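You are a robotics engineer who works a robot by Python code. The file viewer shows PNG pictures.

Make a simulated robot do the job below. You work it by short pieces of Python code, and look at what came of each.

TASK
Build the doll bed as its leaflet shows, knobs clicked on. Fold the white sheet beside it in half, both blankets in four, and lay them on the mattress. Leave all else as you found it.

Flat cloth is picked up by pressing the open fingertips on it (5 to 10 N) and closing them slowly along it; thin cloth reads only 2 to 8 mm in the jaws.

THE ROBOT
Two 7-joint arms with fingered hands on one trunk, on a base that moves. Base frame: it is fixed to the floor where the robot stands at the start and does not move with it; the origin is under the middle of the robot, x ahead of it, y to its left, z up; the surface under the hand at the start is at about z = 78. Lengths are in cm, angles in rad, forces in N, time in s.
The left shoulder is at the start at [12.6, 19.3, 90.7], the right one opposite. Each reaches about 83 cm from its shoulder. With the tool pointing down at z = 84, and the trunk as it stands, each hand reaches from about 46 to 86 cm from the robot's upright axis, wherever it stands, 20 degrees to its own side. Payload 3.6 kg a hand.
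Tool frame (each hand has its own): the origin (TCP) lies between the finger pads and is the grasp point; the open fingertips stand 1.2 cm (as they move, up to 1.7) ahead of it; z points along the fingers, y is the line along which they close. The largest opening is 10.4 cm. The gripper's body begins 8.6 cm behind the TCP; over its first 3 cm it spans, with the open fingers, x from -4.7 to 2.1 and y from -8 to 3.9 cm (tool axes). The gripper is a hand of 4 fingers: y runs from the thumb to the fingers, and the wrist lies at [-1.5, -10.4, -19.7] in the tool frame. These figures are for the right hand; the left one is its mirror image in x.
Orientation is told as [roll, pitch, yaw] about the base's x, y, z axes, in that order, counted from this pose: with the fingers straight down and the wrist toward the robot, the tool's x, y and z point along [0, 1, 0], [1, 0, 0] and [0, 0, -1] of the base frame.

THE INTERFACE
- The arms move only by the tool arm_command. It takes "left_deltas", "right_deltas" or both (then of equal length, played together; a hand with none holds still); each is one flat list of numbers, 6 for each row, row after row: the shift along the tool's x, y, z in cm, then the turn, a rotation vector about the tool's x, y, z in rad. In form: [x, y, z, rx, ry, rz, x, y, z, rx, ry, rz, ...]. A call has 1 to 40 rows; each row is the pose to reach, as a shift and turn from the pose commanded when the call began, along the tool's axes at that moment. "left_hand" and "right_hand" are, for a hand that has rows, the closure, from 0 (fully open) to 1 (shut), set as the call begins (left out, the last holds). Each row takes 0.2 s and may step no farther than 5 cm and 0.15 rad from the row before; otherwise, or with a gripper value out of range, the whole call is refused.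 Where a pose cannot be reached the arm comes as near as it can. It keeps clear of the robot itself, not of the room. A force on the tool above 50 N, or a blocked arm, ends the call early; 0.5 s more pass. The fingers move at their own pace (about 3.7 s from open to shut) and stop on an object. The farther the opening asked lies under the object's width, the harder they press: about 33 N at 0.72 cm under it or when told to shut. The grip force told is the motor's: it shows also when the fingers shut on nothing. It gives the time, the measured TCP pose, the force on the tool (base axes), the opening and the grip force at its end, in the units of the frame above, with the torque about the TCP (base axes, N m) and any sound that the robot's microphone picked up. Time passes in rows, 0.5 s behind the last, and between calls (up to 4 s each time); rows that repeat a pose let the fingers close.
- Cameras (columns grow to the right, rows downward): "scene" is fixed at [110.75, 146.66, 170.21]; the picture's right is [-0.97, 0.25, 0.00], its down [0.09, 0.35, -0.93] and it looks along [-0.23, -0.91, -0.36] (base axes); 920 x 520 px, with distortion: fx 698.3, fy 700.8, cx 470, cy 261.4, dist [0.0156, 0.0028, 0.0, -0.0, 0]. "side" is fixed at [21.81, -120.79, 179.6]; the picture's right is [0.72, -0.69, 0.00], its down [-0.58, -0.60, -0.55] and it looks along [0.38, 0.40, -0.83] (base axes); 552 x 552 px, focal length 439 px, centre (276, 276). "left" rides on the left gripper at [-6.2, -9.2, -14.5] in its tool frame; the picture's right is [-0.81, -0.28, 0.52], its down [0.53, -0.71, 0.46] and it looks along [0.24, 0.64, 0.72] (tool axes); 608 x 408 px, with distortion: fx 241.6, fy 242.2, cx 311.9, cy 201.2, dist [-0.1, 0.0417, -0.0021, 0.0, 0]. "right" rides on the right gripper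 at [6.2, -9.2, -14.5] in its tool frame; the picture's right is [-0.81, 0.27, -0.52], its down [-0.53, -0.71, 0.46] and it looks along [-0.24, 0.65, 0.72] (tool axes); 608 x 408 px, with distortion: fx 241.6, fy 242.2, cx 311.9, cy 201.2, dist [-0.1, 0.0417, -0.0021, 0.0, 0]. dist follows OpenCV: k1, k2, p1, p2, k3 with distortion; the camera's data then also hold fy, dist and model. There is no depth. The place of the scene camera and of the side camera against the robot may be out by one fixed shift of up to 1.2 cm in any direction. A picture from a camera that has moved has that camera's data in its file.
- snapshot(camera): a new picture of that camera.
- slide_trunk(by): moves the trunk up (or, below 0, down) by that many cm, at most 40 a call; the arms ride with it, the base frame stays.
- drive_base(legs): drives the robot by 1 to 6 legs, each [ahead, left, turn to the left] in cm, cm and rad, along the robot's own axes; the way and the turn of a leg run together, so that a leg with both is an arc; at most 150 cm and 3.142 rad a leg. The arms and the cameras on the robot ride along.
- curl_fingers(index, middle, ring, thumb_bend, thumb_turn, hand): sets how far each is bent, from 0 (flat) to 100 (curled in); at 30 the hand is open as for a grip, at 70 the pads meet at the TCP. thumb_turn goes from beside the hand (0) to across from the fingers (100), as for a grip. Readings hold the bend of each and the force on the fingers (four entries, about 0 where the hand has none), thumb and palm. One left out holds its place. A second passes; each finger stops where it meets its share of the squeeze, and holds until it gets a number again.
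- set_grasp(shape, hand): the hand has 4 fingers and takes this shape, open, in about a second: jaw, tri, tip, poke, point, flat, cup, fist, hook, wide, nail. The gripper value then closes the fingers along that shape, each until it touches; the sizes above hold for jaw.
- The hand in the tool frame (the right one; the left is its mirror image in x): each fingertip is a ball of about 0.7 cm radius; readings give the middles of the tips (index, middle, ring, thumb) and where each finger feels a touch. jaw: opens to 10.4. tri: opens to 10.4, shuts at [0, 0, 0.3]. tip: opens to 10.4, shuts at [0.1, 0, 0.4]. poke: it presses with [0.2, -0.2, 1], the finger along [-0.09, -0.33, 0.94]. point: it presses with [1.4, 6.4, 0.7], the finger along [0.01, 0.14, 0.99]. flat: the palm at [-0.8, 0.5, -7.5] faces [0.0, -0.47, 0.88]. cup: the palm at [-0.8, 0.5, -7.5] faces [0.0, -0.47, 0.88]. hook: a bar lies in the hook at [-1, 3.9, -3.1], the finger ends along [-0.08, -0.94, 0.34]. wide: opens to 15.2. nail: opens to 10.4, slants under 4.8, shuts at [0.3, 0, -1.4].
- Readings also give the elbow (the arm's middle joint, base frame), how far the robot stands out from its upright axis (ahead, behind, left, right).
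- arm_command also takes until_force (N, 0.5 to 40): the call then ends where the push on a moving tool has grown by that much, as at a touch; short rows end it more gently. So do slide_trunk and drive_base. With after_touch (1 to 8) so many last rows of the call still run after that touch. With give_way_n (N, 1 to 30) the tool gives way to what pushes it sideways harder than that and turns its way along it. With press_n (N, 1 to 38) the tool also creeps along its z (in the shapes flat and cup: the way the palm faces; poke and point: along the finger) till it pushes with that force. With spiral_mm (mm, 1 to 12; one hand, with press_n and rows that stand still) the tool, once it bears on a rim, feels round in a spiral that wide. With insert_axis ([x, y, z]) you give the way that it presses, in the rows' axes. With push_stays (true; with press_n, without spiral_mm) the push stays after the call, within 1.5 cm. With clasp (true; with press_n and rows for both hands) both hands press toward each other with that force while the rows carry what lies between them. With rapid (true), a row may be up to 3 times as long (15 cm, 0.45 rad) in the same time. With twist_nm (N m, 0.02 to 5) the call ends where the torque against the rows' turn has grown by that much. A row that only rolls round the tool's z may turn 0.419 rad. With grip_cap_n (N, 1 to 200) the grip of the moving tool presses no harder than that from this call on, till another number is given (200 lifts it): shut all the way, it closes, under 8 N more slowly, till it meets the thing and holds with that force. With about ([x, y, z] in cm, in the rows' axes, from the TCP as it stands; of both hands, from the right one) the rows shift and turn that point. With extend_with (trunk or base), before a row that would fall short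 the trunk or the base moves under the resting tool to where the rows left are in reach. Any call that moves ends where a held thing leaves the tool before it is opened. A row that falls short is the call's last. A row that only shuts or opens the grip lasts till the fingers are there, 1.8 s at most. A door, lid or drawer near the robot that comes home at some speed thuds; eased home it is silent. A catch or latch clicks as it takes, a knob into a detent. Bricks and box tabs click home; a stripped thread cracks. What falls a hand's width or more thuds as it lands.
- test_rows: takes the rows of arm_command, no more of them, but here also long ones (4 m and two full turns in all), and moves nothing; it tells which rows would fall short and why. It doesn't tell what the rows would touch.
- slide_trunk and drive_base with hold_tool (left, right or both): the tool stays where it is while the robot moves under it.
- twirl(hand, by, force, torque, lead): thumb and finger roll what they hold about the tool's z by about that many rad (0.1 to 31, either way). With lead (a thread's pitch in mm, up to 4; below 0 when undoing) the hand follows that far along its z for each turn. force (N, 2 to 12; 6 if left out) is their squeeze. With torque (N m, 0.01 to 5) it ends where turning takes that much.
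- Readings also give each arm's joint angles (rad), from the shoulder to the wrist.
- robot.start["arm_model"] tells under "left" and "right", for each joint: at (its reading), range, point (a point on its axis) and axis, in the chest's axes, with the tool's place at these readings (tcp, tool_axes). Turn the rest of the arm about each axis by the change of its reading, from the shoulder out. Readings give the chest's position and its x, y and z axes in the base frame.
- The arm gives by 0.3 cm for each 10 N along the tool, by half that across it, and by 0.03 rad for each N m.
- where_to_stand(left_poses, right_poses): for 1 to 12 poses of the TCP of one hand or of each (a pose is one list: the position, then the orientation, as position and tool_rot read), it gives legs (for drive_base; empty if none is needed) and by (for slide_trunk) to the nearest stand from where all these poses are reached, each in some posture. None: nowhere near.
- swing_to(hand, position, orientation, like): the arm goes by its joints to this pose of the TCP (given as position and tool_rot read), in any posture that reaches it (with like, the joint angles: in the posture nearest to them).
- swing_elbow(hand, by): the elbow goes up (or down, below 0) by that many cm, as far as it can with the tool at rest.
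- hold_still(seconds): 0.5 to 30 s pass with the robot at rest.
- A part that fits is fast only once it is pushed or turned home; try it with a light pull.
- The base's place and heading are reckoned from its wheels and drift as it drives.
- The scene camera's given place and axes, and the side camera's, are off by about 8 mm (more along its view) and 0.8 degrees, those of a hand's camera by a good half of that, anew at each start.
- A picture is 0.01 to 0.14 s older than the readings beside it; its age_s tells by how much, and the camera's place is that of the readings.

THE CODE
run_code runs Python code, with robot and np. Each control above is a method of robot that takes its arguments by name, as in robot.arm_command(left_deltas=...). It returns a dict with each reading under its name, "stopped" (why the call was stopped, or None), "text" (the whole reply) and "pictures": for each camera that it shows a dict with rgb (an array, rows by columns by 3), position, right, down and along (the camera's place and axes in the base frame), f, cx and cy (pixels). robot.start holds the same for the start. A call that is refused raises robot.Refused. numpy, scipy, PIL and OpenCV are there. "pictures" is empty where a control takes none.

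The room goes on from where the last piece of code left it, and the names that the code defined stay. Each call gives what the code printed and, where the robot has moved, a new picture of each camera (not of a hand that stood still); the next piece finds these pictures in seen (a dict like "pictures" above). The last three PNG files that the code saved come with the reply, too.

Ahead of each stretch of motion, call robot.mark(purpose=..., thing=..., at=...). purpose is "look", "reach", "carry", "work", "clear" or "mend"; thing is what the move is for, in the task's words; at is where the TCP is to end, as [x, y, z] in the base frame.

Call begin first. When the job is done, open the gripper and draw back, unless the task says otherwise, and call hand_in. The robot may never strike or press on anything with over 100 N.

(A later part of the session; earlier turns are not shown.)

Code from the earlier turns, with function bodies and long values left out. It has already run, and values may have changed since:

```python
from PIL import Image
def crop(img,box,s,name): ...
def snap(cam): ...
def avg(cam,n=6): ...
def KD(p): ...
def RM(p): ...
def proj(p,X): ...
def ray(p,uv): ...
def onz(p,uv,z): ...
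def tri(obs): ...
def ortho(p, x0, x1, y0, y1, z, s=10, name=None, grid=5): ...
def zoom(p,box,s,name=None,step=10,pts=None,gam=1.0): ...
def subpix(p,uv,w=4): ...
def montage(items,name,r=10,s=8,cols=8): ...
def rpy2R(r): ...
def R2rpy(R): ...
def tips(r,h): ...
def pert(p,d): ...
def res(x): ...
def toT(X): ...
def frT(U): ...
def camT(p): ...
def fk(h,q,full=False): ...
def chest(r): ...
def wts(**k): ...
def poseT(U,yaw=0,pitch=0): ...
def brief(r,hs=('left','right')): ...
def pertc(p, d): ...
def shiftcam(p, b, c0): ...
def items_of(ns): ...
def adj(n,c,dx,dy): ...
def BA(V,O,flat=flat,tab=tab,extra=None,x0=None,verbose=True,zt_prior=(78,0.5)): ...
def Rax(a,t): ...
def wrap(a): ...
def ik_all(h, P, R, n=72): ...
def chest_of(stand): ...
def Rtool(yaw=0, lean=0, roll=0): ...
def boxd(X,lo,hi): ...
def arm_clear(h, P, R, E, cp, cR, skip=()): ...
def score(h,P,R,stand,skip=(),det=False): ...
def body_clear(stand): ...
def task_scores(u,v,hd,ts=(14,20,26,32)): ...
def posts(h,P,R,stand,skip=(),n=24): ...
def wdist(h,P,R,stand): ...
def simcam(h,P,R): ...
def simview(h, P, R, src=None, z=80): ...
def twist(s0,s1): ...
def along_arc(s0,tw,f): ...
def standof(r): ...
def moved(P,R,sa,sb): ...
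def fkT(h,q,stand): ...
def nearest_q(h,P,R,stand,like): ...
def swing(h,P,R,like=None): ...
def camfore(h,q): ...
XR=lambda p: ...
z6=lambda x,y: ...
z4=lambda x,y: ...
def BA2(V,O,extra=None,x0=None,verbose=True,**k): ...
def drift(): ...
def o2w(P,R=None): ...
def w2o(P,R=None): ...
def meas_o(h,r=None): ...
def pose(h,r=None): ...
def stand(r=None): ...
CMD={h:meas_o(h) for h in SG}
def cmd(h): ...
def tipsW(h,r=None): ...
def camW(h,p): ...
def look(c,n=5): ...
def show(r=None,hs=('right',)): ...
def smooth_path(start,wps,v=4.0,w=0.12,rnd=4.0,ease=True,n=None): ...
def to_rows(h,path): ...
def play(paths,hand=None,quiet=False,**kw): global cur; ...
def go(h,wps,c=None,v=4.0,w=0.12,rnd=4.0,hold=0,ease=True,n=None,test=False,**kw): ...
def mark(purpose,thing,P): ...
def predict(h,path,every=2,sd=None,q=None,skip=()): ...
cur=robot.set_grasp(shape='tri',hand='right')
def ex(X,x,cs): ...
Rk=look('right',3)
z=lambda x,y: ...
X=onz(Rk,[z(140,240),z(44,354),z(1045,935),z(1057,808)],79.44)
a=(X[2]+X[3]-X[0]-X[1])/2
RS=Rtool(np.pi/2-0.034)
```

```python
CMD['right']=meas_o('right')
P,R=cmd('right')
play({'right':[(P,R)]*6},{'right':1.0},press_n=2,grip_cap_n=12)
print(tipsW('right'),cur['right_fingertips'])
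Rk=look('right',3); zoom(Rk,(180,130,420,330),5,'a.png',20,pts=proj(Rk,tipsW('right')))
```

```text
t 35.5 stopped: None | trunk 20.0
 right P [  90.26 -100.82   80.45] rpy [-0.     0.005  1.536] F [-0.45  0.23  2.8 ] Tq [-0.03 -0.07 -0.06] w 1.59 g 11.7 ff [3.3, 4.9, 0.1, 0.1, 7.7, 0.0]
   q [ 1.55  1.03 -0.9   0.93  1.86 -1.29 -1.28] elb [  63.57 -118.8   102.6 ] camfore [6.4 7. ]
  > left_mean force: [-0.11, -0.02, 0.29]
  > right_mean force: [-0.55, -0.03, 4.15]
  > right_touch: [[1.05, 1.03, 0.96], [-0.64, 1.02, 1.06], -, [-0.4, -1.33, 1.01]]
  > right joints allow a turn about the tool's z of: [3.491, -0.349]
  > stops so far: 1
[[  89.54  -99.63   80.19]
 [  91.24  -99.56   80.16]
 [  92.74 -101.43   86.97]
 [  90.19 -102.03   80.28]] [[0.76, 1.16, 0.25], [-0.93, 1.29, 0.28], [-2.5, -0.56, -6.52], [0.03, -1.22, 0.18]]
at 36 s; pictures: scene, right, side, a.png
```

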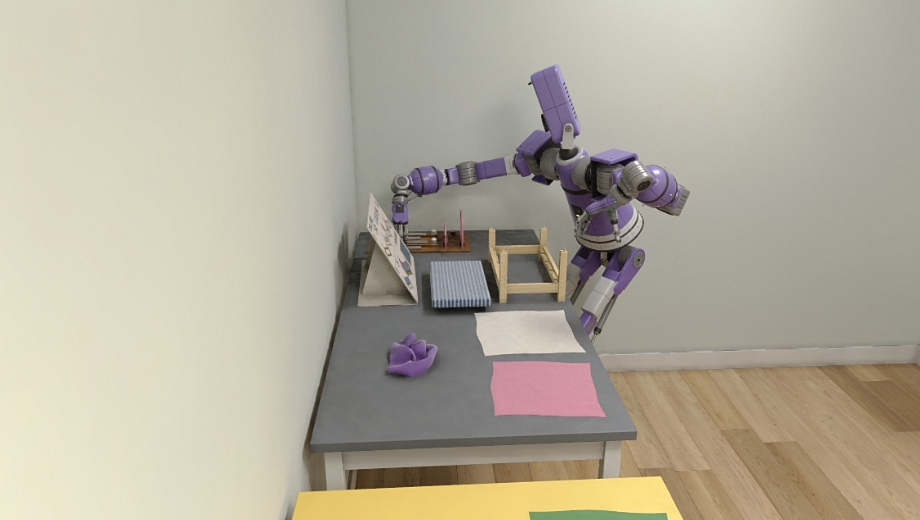

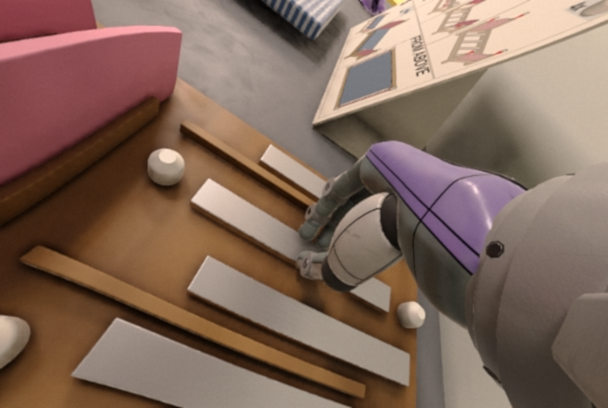

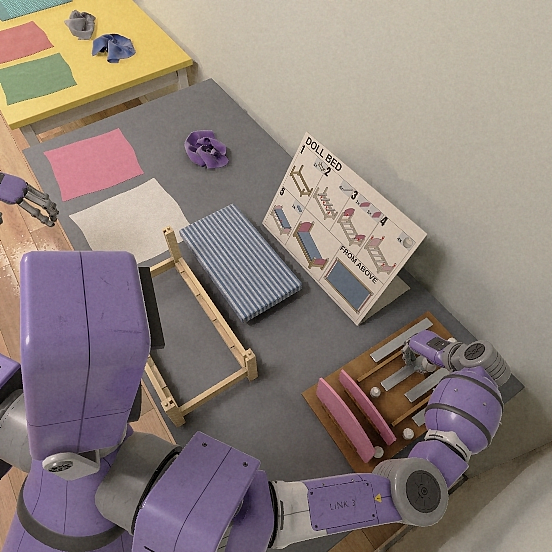

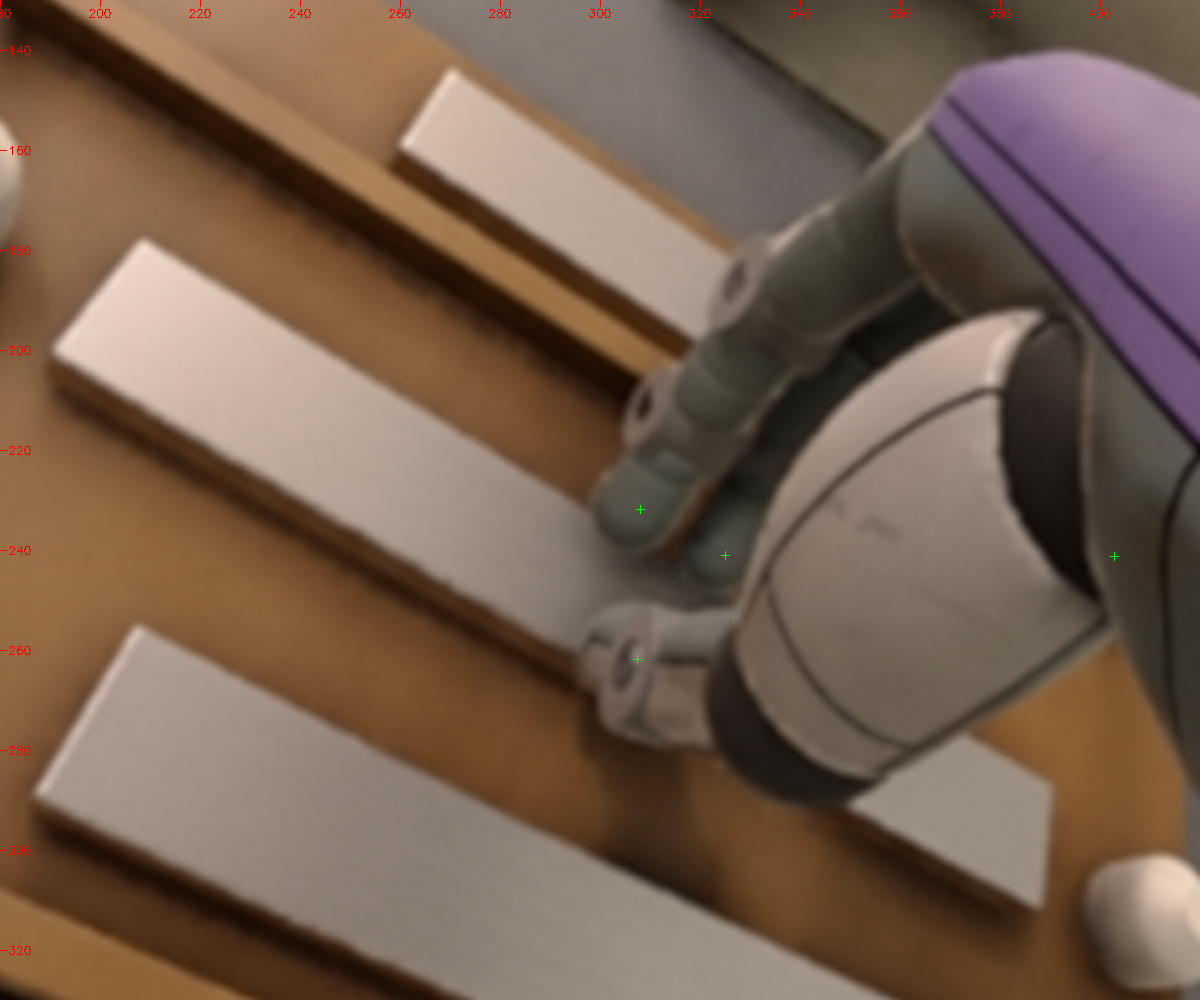

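```python
mark('mend','first slat',[90.27,-100.87,81])
P,R=cmd('right')
go('right',[([90.27,-100.87,82.3],RS)],c=0.66,v=0.8,ease=False)
cur=robot.set_grasp(shape='nail',hand='right')
P,R=cmd('right')
play({'right':[(P,R)]},{'right':0.67},grip_cap_n=200)
print(cur['right_fingertips'],cur['right_bend'])
Rk=look('right',3); zoom(Rk,(180,130,420,330),5,'a.png',20,pts=proj(Rk,tipsW('right')))
```

```text
t 36.6 stopped: None | trunk 20.0
 right P [  90.23 -100.8    82.27] rpy [ 0.    -0.002  1.536] F [-0.1  -0.02  0.3 ] Tq [-0.01 -0.01 -0.02] w 3.48 g 0.0 ff [0.1, 0.0, 0.0, 0.0, 0.0, 0.1]
   q [ 1.56  1.05 -0.89  0.96  1.86 -1.32 -1.25] elb [  63.54 -119.21  103.2 ] camfore [6.5 6.9]
  > right joints allow a turn about the tool's z of: [3.491, -0.349]
  > stops so far: 1
t 39.6 stopped: None | trunk 20.0
 right P [  90.23 -100.82   82.26] rpy [ 0.    -0.002  1.536] F [-0.18 -0.13  0.2 ] Tq [ 0.01 -0.02 -0.02] w 3.45 g 0.2 ff [0.0, 0.0, 0.1, 0.0, 0.0, 0.1]
   q [ 1.57  1.05 -0.89  0.96  1.86 -1.32 -1.25] elb [  63.54 -119.21  103.2 ] camfore [6.5 6.9]
  > left_mean force: [-0.09, 0.02, 0.36]
  > right_mean force: [-0.29, -0.08, 0.26]
  > right joints allow a turn about the tool's z of: [3.491, -0.349]
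  > stops so far: 1
[[0.2, 2.37, -1.4], [-0.96, -0.38, -4.73], [-2.58, -0.69, -5.52], [0.22, -2.47, -1.5]] [68.0, 93.0, 95.0, 48.0, 100.0]
at 40 s; pictures: scene, right, side, a.png
```

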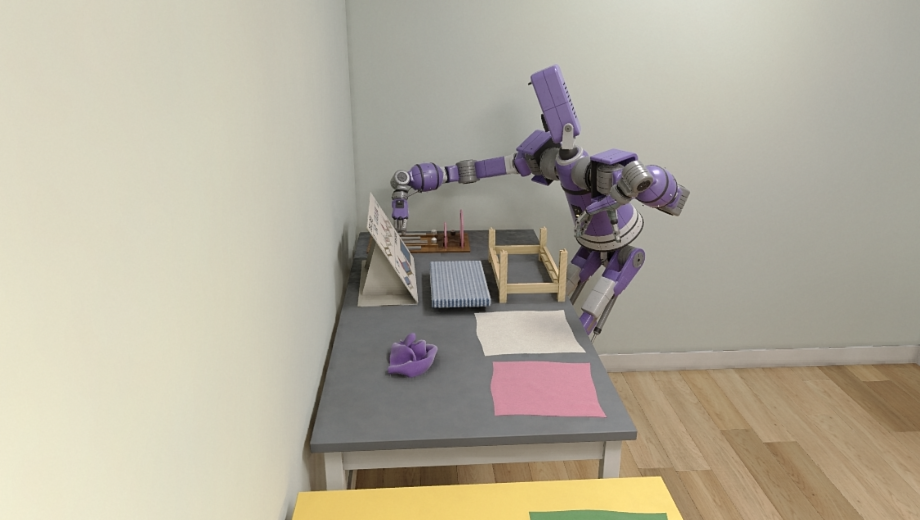

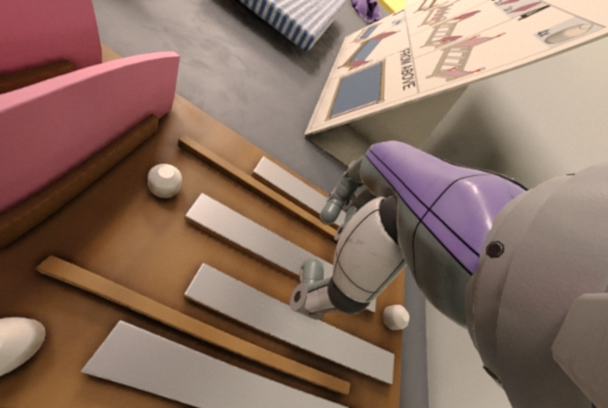

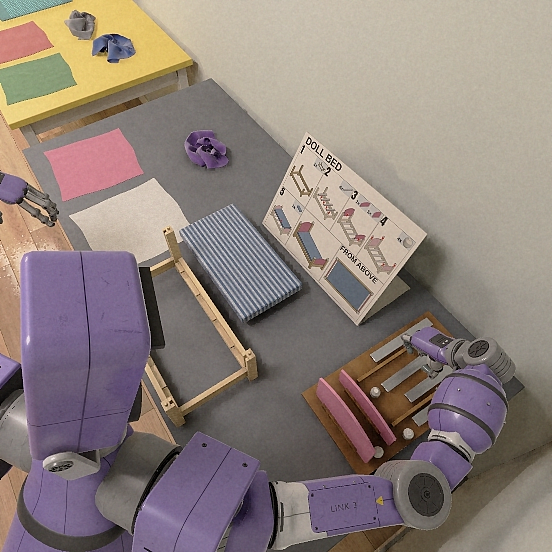

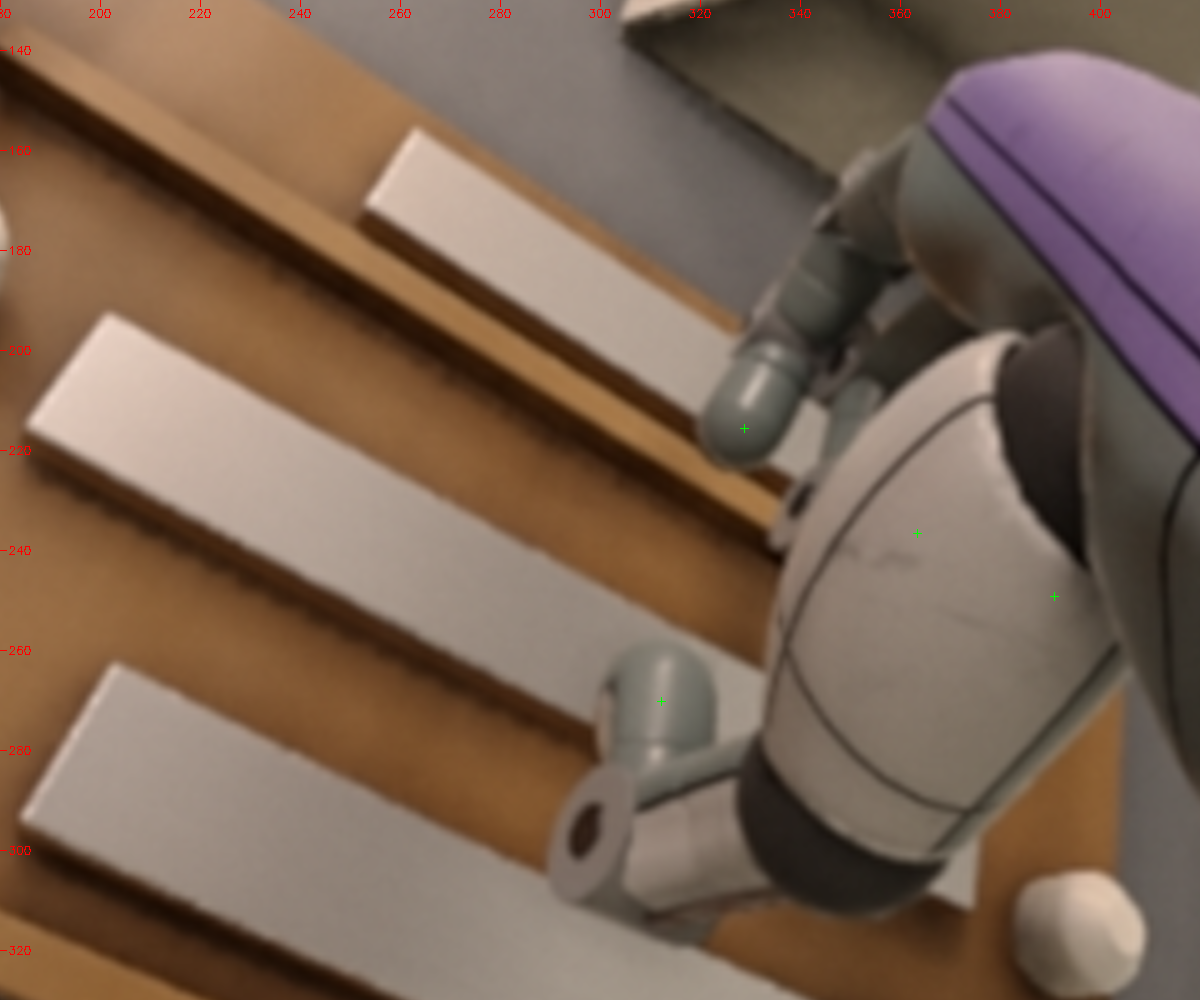

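```python
z=lambda x,y:(180+x/5,130+y/5)
X=onz(Rk,[z(108,311),z(23,426),z(973,912)],79.44); print(X,(X[0]+X[2])/2,np.arctan2(*(X[2]-X[1])[1::-1]))
mark('reach','first slat',[90.5,-100.85,78.2])
go('right',[([90.5,-100.82,77.6],RS)],c=0.71,v=0.4,ease=False,until_force=3)
print(tipsW('right'),cur['right_fingertips'])
Rk=look('right',3); zoom(Rk,(180,130,420,330),5,'a.png',20,pts=proj(Rk,tipsW('right')))
```

```text
[[  80.91  -99.76   79.44]
 [  80.91 -102.13   79.44]
 [  99.54 -102.08   79.44]] [  90.23 -100.92   79.44] 0.002754851017221981
t 42.4 stopped: stopped in row 11 (right hand): the force on the tool changed by as much as was asked; the commanded pose now lies on the row's line, as far along as the tool got | trunk 20.0
 right P [  90.44 -100.8    78.71] rpy [-0.002 -0.004  1.536] F [-0.39 -0.07  1.8 ] Tq [-0.04 -0.07 -0.04] w 3.00 g 0.1 ff [1.1, 0.0, 0.0, 0.0, 0.0, 0.1]
   q [ 1.51  1.   -0.88  0.88  1.86 -1.28 -1.32] elb [  63.65 -118.08  101.7 ] camfore [6.3 7.1]
  > right_touch: [[0.01, 3.77, -1.1], -, -, -]
  > right joints allow a turn about the tool's z of: [3.491, -0.349]
  > stops so far: 1
  > stopped in row 11 (right hand): the force on the tool changed by as much as was asked; the commanded pose now lies on the row's line, as far along as the tool got
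[[  90.32  -98.58   80.07]
 [  91.38 -101.24   83.44]
 [  92.99 -101.61   84.23]
 [  90.14 -103.16   80.2 ]] [[0.2, 2.22, -1.35], [-0.96, -0.38, -4.73], [-2.58, -0.69, -5.52], [0.22, -2.36, -1.5]]
at 42 s; pictures: scene, right, side, a.png
```

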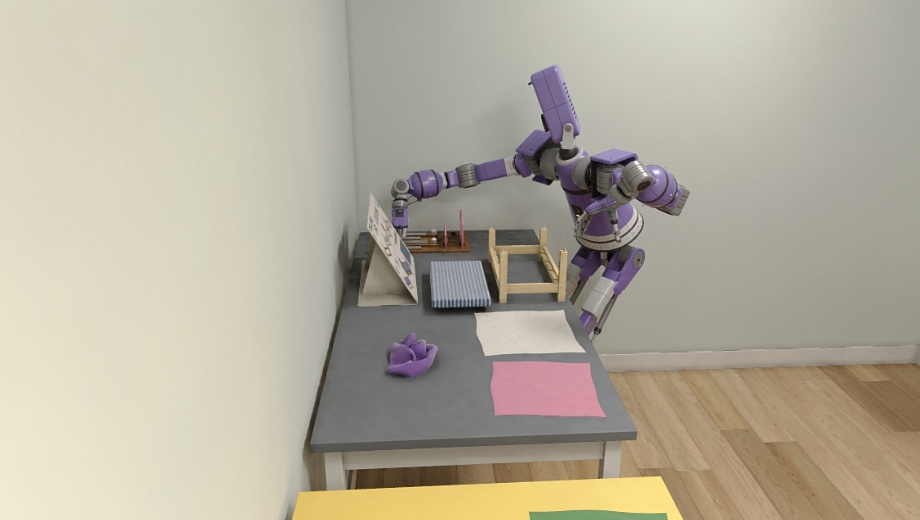

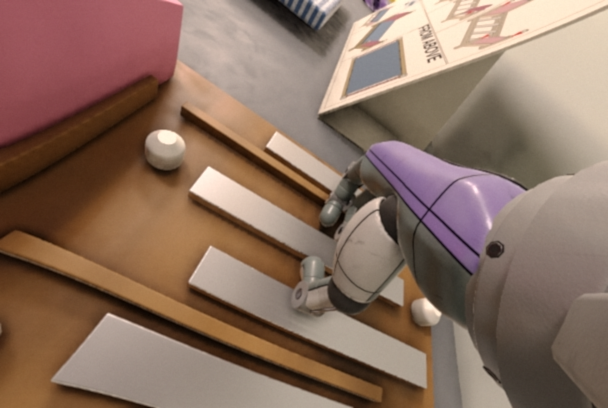

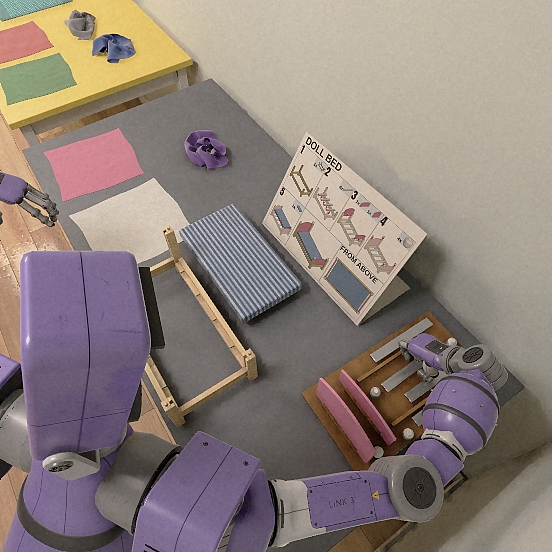

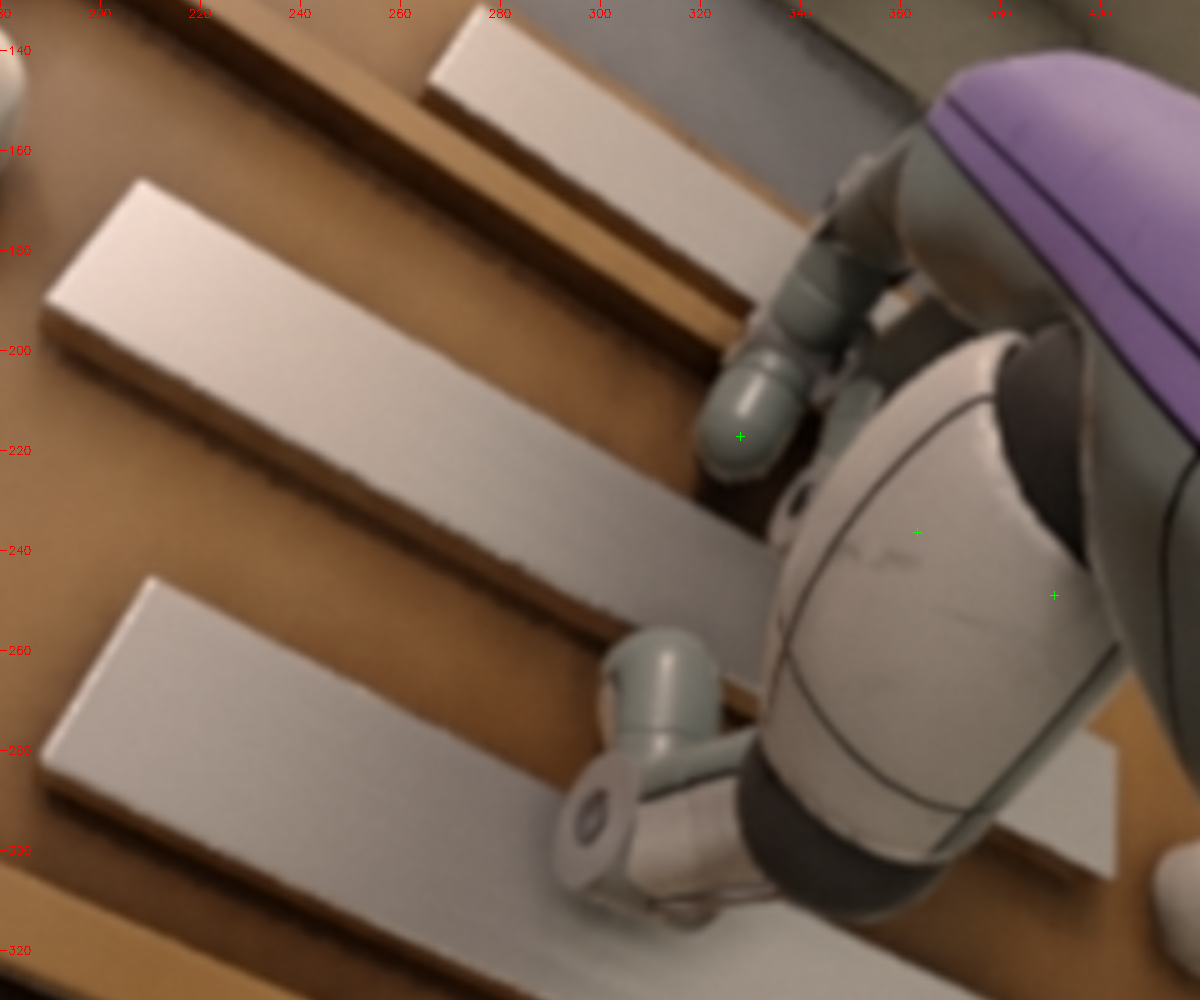

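```python
R5=look('right',8)
c=onz(R5,[z(43,298),z(40,758)],79.44); print(c)
pts=np.array([c[i]-[0,0,t] for i in(0,1) for t in(0,.4,.6,.8,1.0)])
a=zoom(R5,(180,175,220,215),14,pts=proj(R5,pts),gam=0.6); b=zoom(R5,(180,265,220,305),14,pts=proj(R5,pts),gam=0.6)
Image.fromarray(np.hstack([a,b])).save('a.png')
zoom(R5,(290,195,350,295),11,'b.png',10,pts=proj(R5,tipsW('right')),gam=0.7)
zoom(R5,(130,40,350,190),6,'c.png',20,gam=0.6)
```

```text
[[  80.89 -102.09   79.44]
 [  83.7  -106.9    79.44]]
at 42 s; pictures: a.png, b.png, c.png
```

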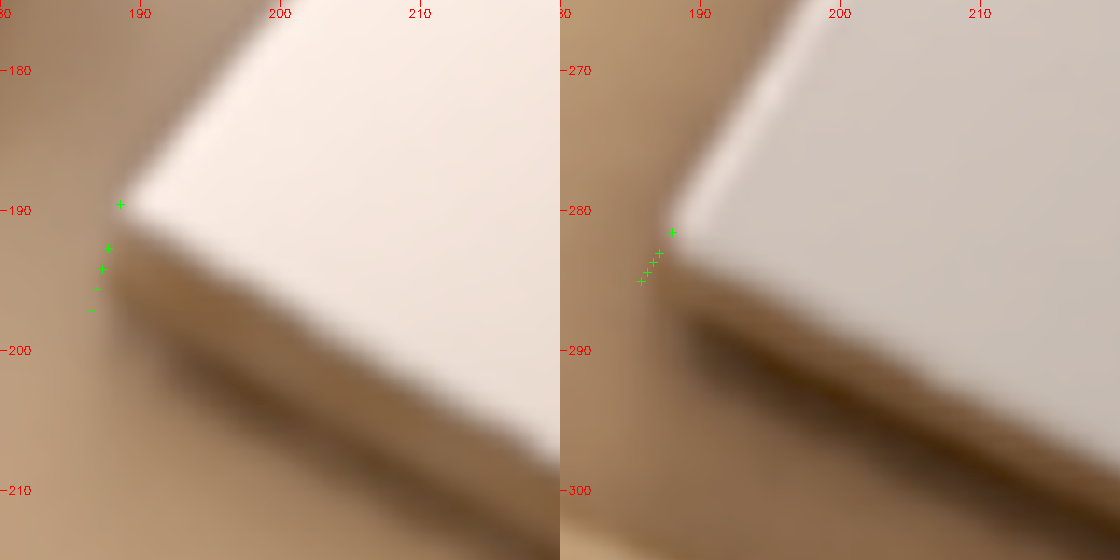

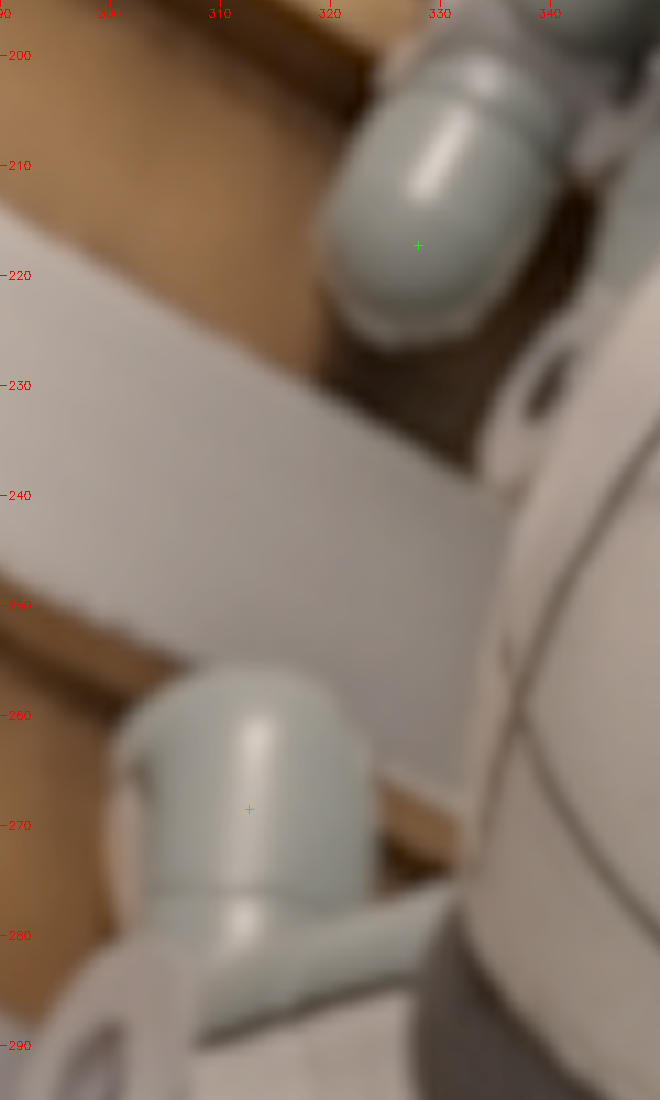

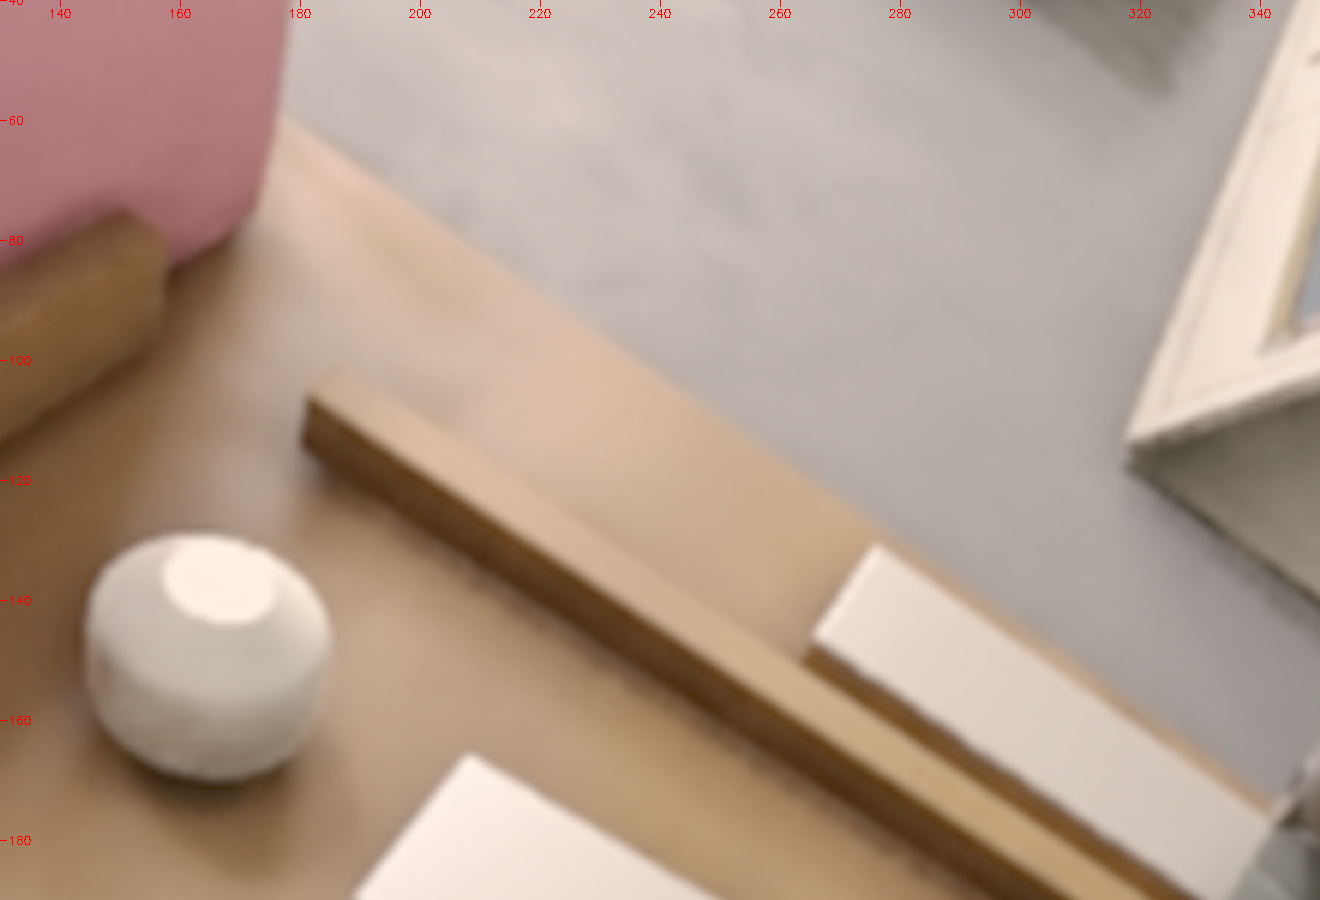

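```python
CMD['right']=meas_o('right')
RN=Rtool(np.pi/2-0.01,0,0.09)
mid=np.array([0.2,-0.07,-1.42])
Pn=np.array([90.22,-100.97,80.1])-RN@mid
play({'right':smooth_path(cmd('right'),[(Pn,RN)],n=3,ease=False)},{'right':0.745})
P,R=cmd('right')
play({'right':[(P,R)]*5},press_n=4)
print(tipsW('right'),cur['right_fingertips'])
```

```text
t 43.4 stopped: None | trunk 20.0
 right P [  90.42 -100.66   78.87] rpy [ 0.002 -0.086  1.562] F [-0.59 -0.1   5.3 ] Tq [-0.19 -0.02 -0.01] w 2.70 g 0.0 ff [0.0, 0.0, 0.0, 0.0, 4.4, 0.0]
   q [ 1.5   0.99 -0.83  0.81  1.93 -1.31 -1.42] elb [  63.62 -117.88  101.3 ] camfore [6.5 6.9]
  > right_touch: [-, -, -, [-0.07, -1.5, -0.84]]
  > right joints allow a turn about the tool's z of: [3.491, -0.175]
  > stops so far: 1
t 44.7 stopped: None | trunk 20.0
 right P [  90.41 -100.72   78.77] rpy [ 0.002 -0.082  1.562] F [-0.23  0.16  3.2 ] Tq [-0.18 -0.01 -0.01] w 2.64 g 0.1 ff [0.1, 0.0, 0.1, 0.0, 2.7, 0.0]
   q [ 1.5   0.99 -0.83  0.81  1.93 -1.31 -1.42] elb [  63.62 -117.88  101.3 ] camfore [6.5 6.9]
  > left_mean force: [0.08, 0.05, 0.37]
  > right_mean force: [-0.14, 0.0, 3.88]
  > right_touch: [-, -, -, [0.03, -4.41, -1.19]]
  > right joints allow a turn about the tool's z of: [3.491, -0.175]
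  > stops so far: 1
[[  90.19  -98.82   80.34]
 [  91.37 -101.49   83.45]
 [  92.99 -101.88   84.21]
 [  90.17 -102.92   80.17]] [[0.24, 2.02, -1.41], [-0.96, -0.38, -4.73], [-2.58, -0.69, -5.52], [0.22, -2.08, -1.58]]
at 45 s; pictures: scene, right, side
```

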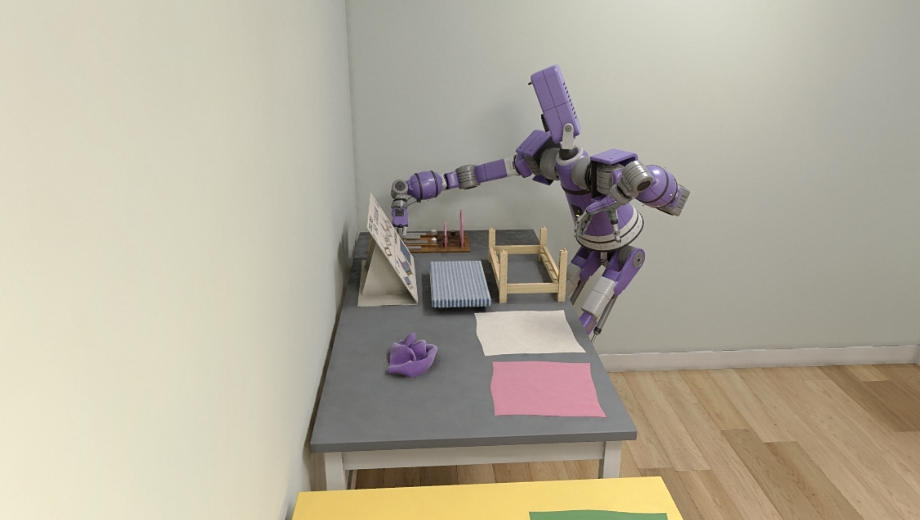

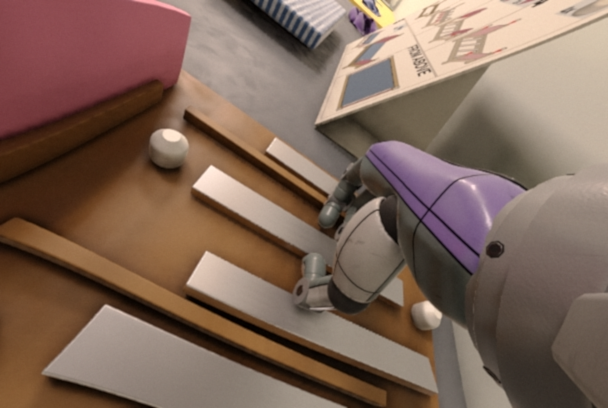

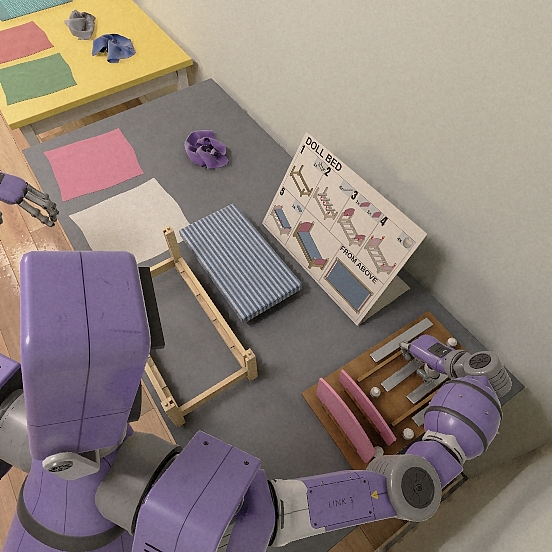

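```python
mark('mend','first slat',[90.25,-100.95,82])
RS=Rtool(np.pi/2-0.005)
go('right',[([90.25,-100.95,82.3],RS)],v=1.2,ease=False,quiet=True)
cur=robot.set_grasp(shape='tri',hand='right')
P,R=cmd('right')
play({'right':[(P,R)]},{'right':0.715})
print(cur['right_fingertips'],tipsW('right'))
Rk=look('right',4); ortho(Rk,76,104,-114,-90,79.55,30,'a.png',grid=2)
```

```text
t 49.0 stopped: None | trunk 20.0
 right P [  90.26 -101.05   82.11] rpy [-0.002 -0.005  1.562] F [-0.12  0.08  0.6 ] Tq [-0.05 -0.03 -0.02] w 2.85 g 0.1 ff [0.1, 0.0, 0.1, 0.0, 0.1, 0.1]
   q [ 1.55  1.04 -0.85  0.93  1.84 -1.35 -1.28] elb [  63.59 -118.9   102.9 ] camfore [6.8 6.6]
  > left_mean force: [0.15, 0.01, 0.33]
  > right_mean force: [-0.15, 0.03, 0.38]
  > right joints allow a turn about the tool's z of: [3.665, -0.349]
  > stops so far: 1
[[0.82, 2.1, 0.37], [-0.89, 2.09, 0.27], [-2.52, -0.75, -5.58], [0.1, -2.09, 0.24]] [[  89.46  -98.94   81.75]
 [  91.17  -98.97   81.85]
 [  92.76 -101.85   87.69]
 [  90.14 -103.14   81.86]]
at 49 s; pictures: scene, right, side, a.png
```

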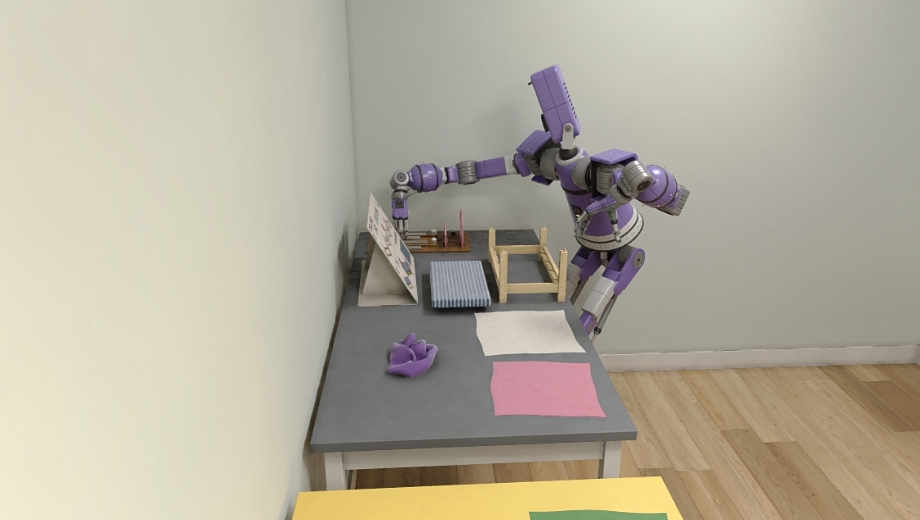

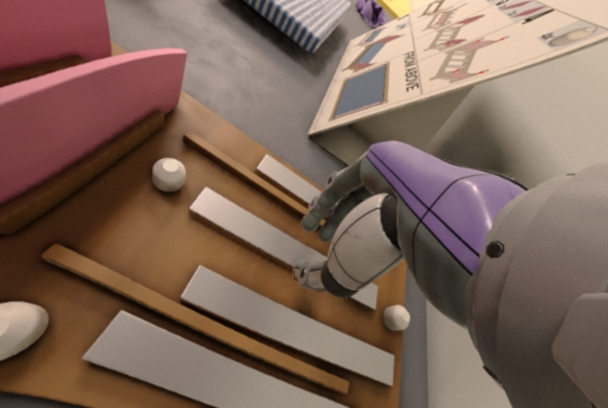

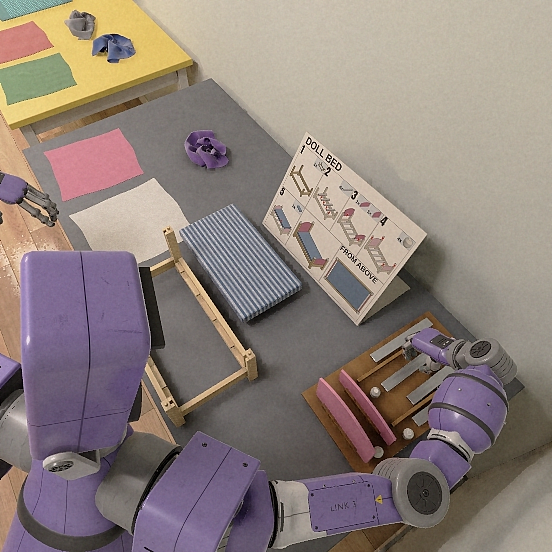

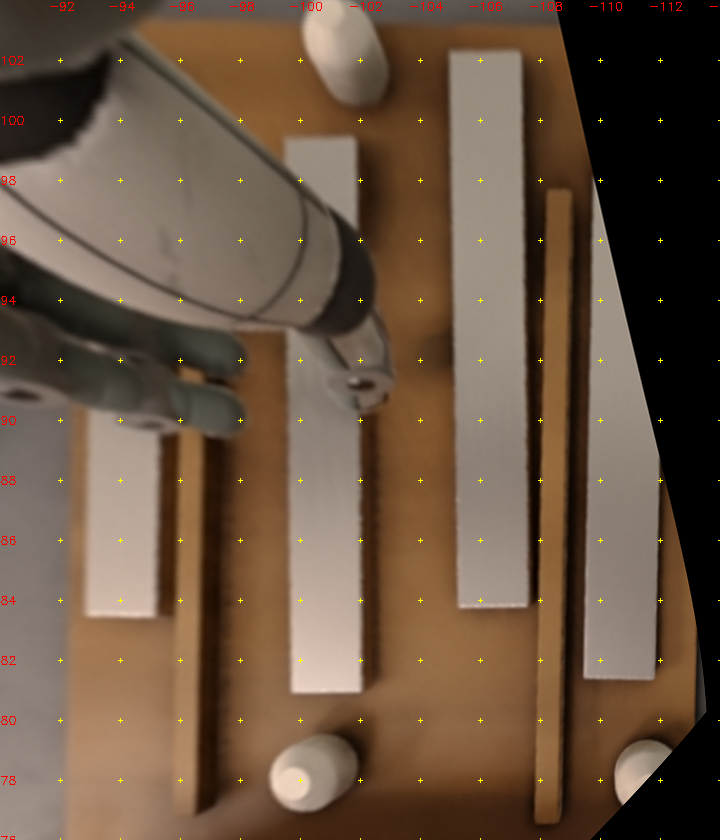

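```python
mark('reach','first slat',[90.22,-100.88,79.9])
RS=Rtool(np.pi/2+0.01)
go('right',[([90.22,-100.88,79.4],RS)],v=0.3,ease=False,until_force=4)
print(tipsW('right'))
```

```text
t 51.3 stopped: stopped in row 9 (right hand): the force on the tool changed by as much as was asked; the commanded pose now lies on the row's line, as far along as the tool got | trunk 20.0
 right P [  90.28 -100.99   80.05] rpy [-0.003 -0.004  1.574] F [-0.12  0.08  1.2 ] Tq [-0.08 -0.05 -0.01] w 2.88 g 0.0 ff [0.0, 0.0, 0.0, 0.0, 0.5, 0.1]
   q [ 1.53  1.01 -0.85  0.89  1.84 -1.33 -1.34] elb [  63.67 -118.18  102.1 ] camfore [6.6 6.7]
  > right_touch: [-, -, -, [0.24, -2.74, 1.22]]
  > right joints allow a turn about the tool's z of: [3.491, -0.349]
  > stops so far: 1
  > stopped in row 9 (right hand): the force on the tool changed by as much as was asked; the commanded pose now lies on the row's line, as far along as the tool got
[[  89.33  -98.87   79.7 ]
 [  91.14  -98.81   79.64]
 [  92.79 -101.76   85.63]
 [  90.26 -103.33   79.7 ]]
at 51 s; pictures: scene, right, side
```

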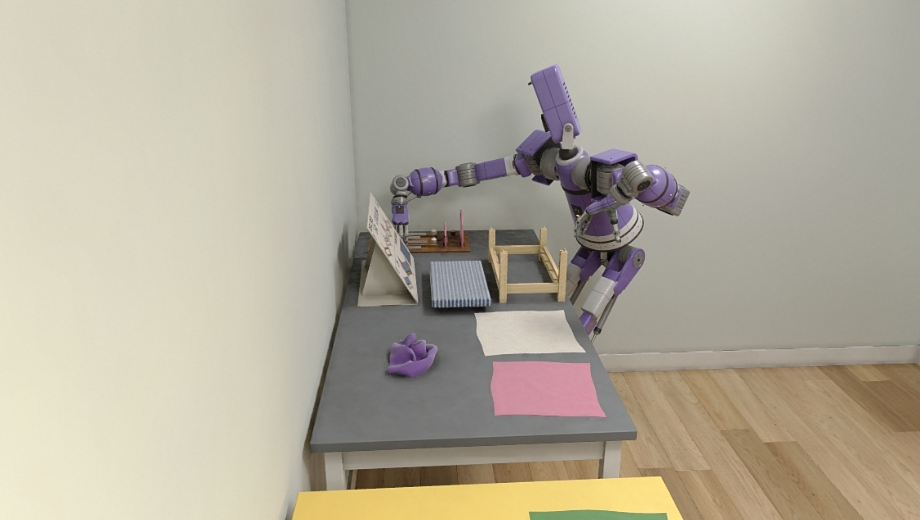

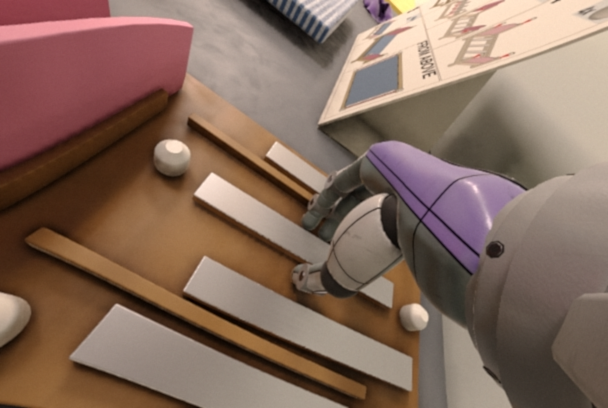

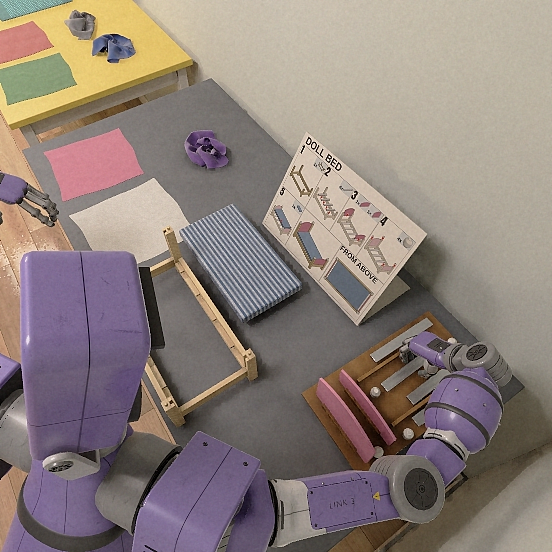

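```python
CMD['right']=meas_o('right')
P,R=cmd('right')
play({'right':[(np.array([90.25,-100.88,79.92]),RS)]*5},{'right':1.0},grip_cap_n=6)
print(tipsW('right'),cur['right_fingertips'])
```

```text
t 52.8 stopped: None | trunk 20.0
 right P [  90.25 -100.87   80.02] rpy [ 0.005 -0.005  1.583] F [ 0.13 -0.18  3.2 ] Tq [-0.1  -0.01  0.02] w 1.95 g 5.9 ff [2.6, 2.7, 0.1, 0.0, 6.0, 0.0]
   q [ 1.54  0.99 -0.85  0.86  1.84 -1.35 -1.35] elb [  63.91 -117.83  102.1 ] camfore [6.8 6.6]
  > left_mean force: [0.17, 0.21, 0.26]
  > right_mean force: [-0.13, -0.02, 2.83]
  > right_touch: [[0.94, 1.16, 0.45], [-0.91, 1.14, 0.49], -, [-0.01, -1.37, 0.66]]
  > right joints allow a turn about the tool's z of: [3.491, -0.349]
  > stops so far: 1
[[  89.28  -99.24   79.65]
 [  91.14  -99.15   79.58]
 [  92.82 -101.55   86.13]
 [  90.24 -102.72   79.73]] [[0.95, 1.64, 0.38], [-0.91, 1.7, 0.44], [-2.53, -0.68, -6.13], [0.03, -1.85, 0.28]]
at 53 s; pictures: scene, right, side
```

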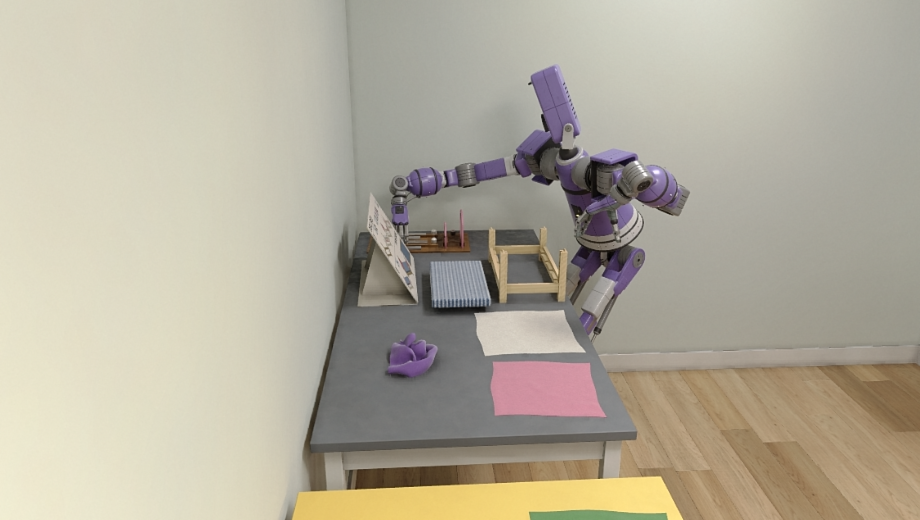

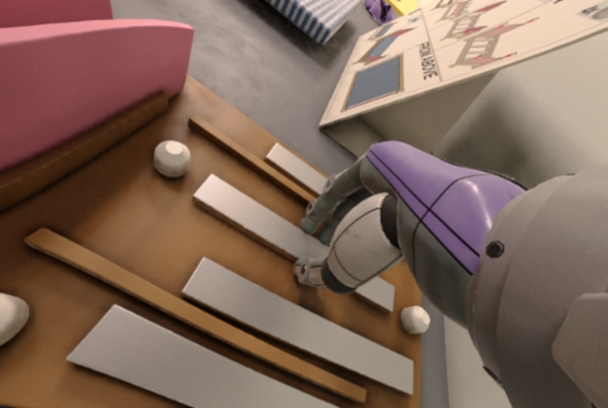

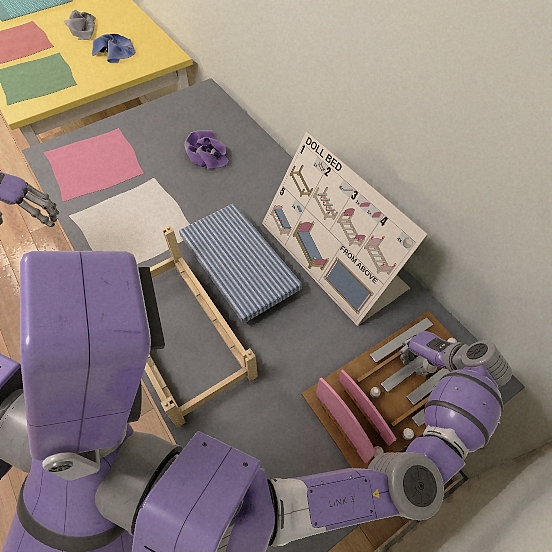

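```python
mark('carry','first slat',[90.25,-100.88,83])
go('right',[([90.25,-100.88,83],RS)],v=0.8,hold=1)
print(cur['right_fingertips'])
Rk=look('right',4); zoom(Rk,(160,130,420,340),5,'a.png',20)
```

```text
t 53.9 stopped: stopped in row 4 (right hand): the held thing left the tool; the commanded pose is now the measured one | trunk 20.0
 right P [  90.21 -100.83   81.9 ] rpy [ 0.005 -0.005  1.583] F [-0.3  -0.05  0.5 ] Tq [-0.02 -0.03 -0.02] w 1.08 g 0.0 ff [0.1, 0.0, 0.1, 0.0, 0.0, 0.0]
   q [ 1.56  1.02 -0.84  0.9   1.83 -1.38 -1.31] elb [  63.88 -118.24  102.7 ] camfore [6.9 6.5]
  > right joints allow a turn about the tool's z of: [3.665, -0.349]
  > stops so far: 1
  > stopped in row 4 (right hand): the held thing left the tool; the commanded pose is now the measured one
[[0.79, 1.27, 0.42], [-0.97, 1.04, 0.37], [-2.41, -0.74, -5.81], [0.01, -1.06, 0.2]]
at 54 s; pictures: scene, right, side, a.png
```

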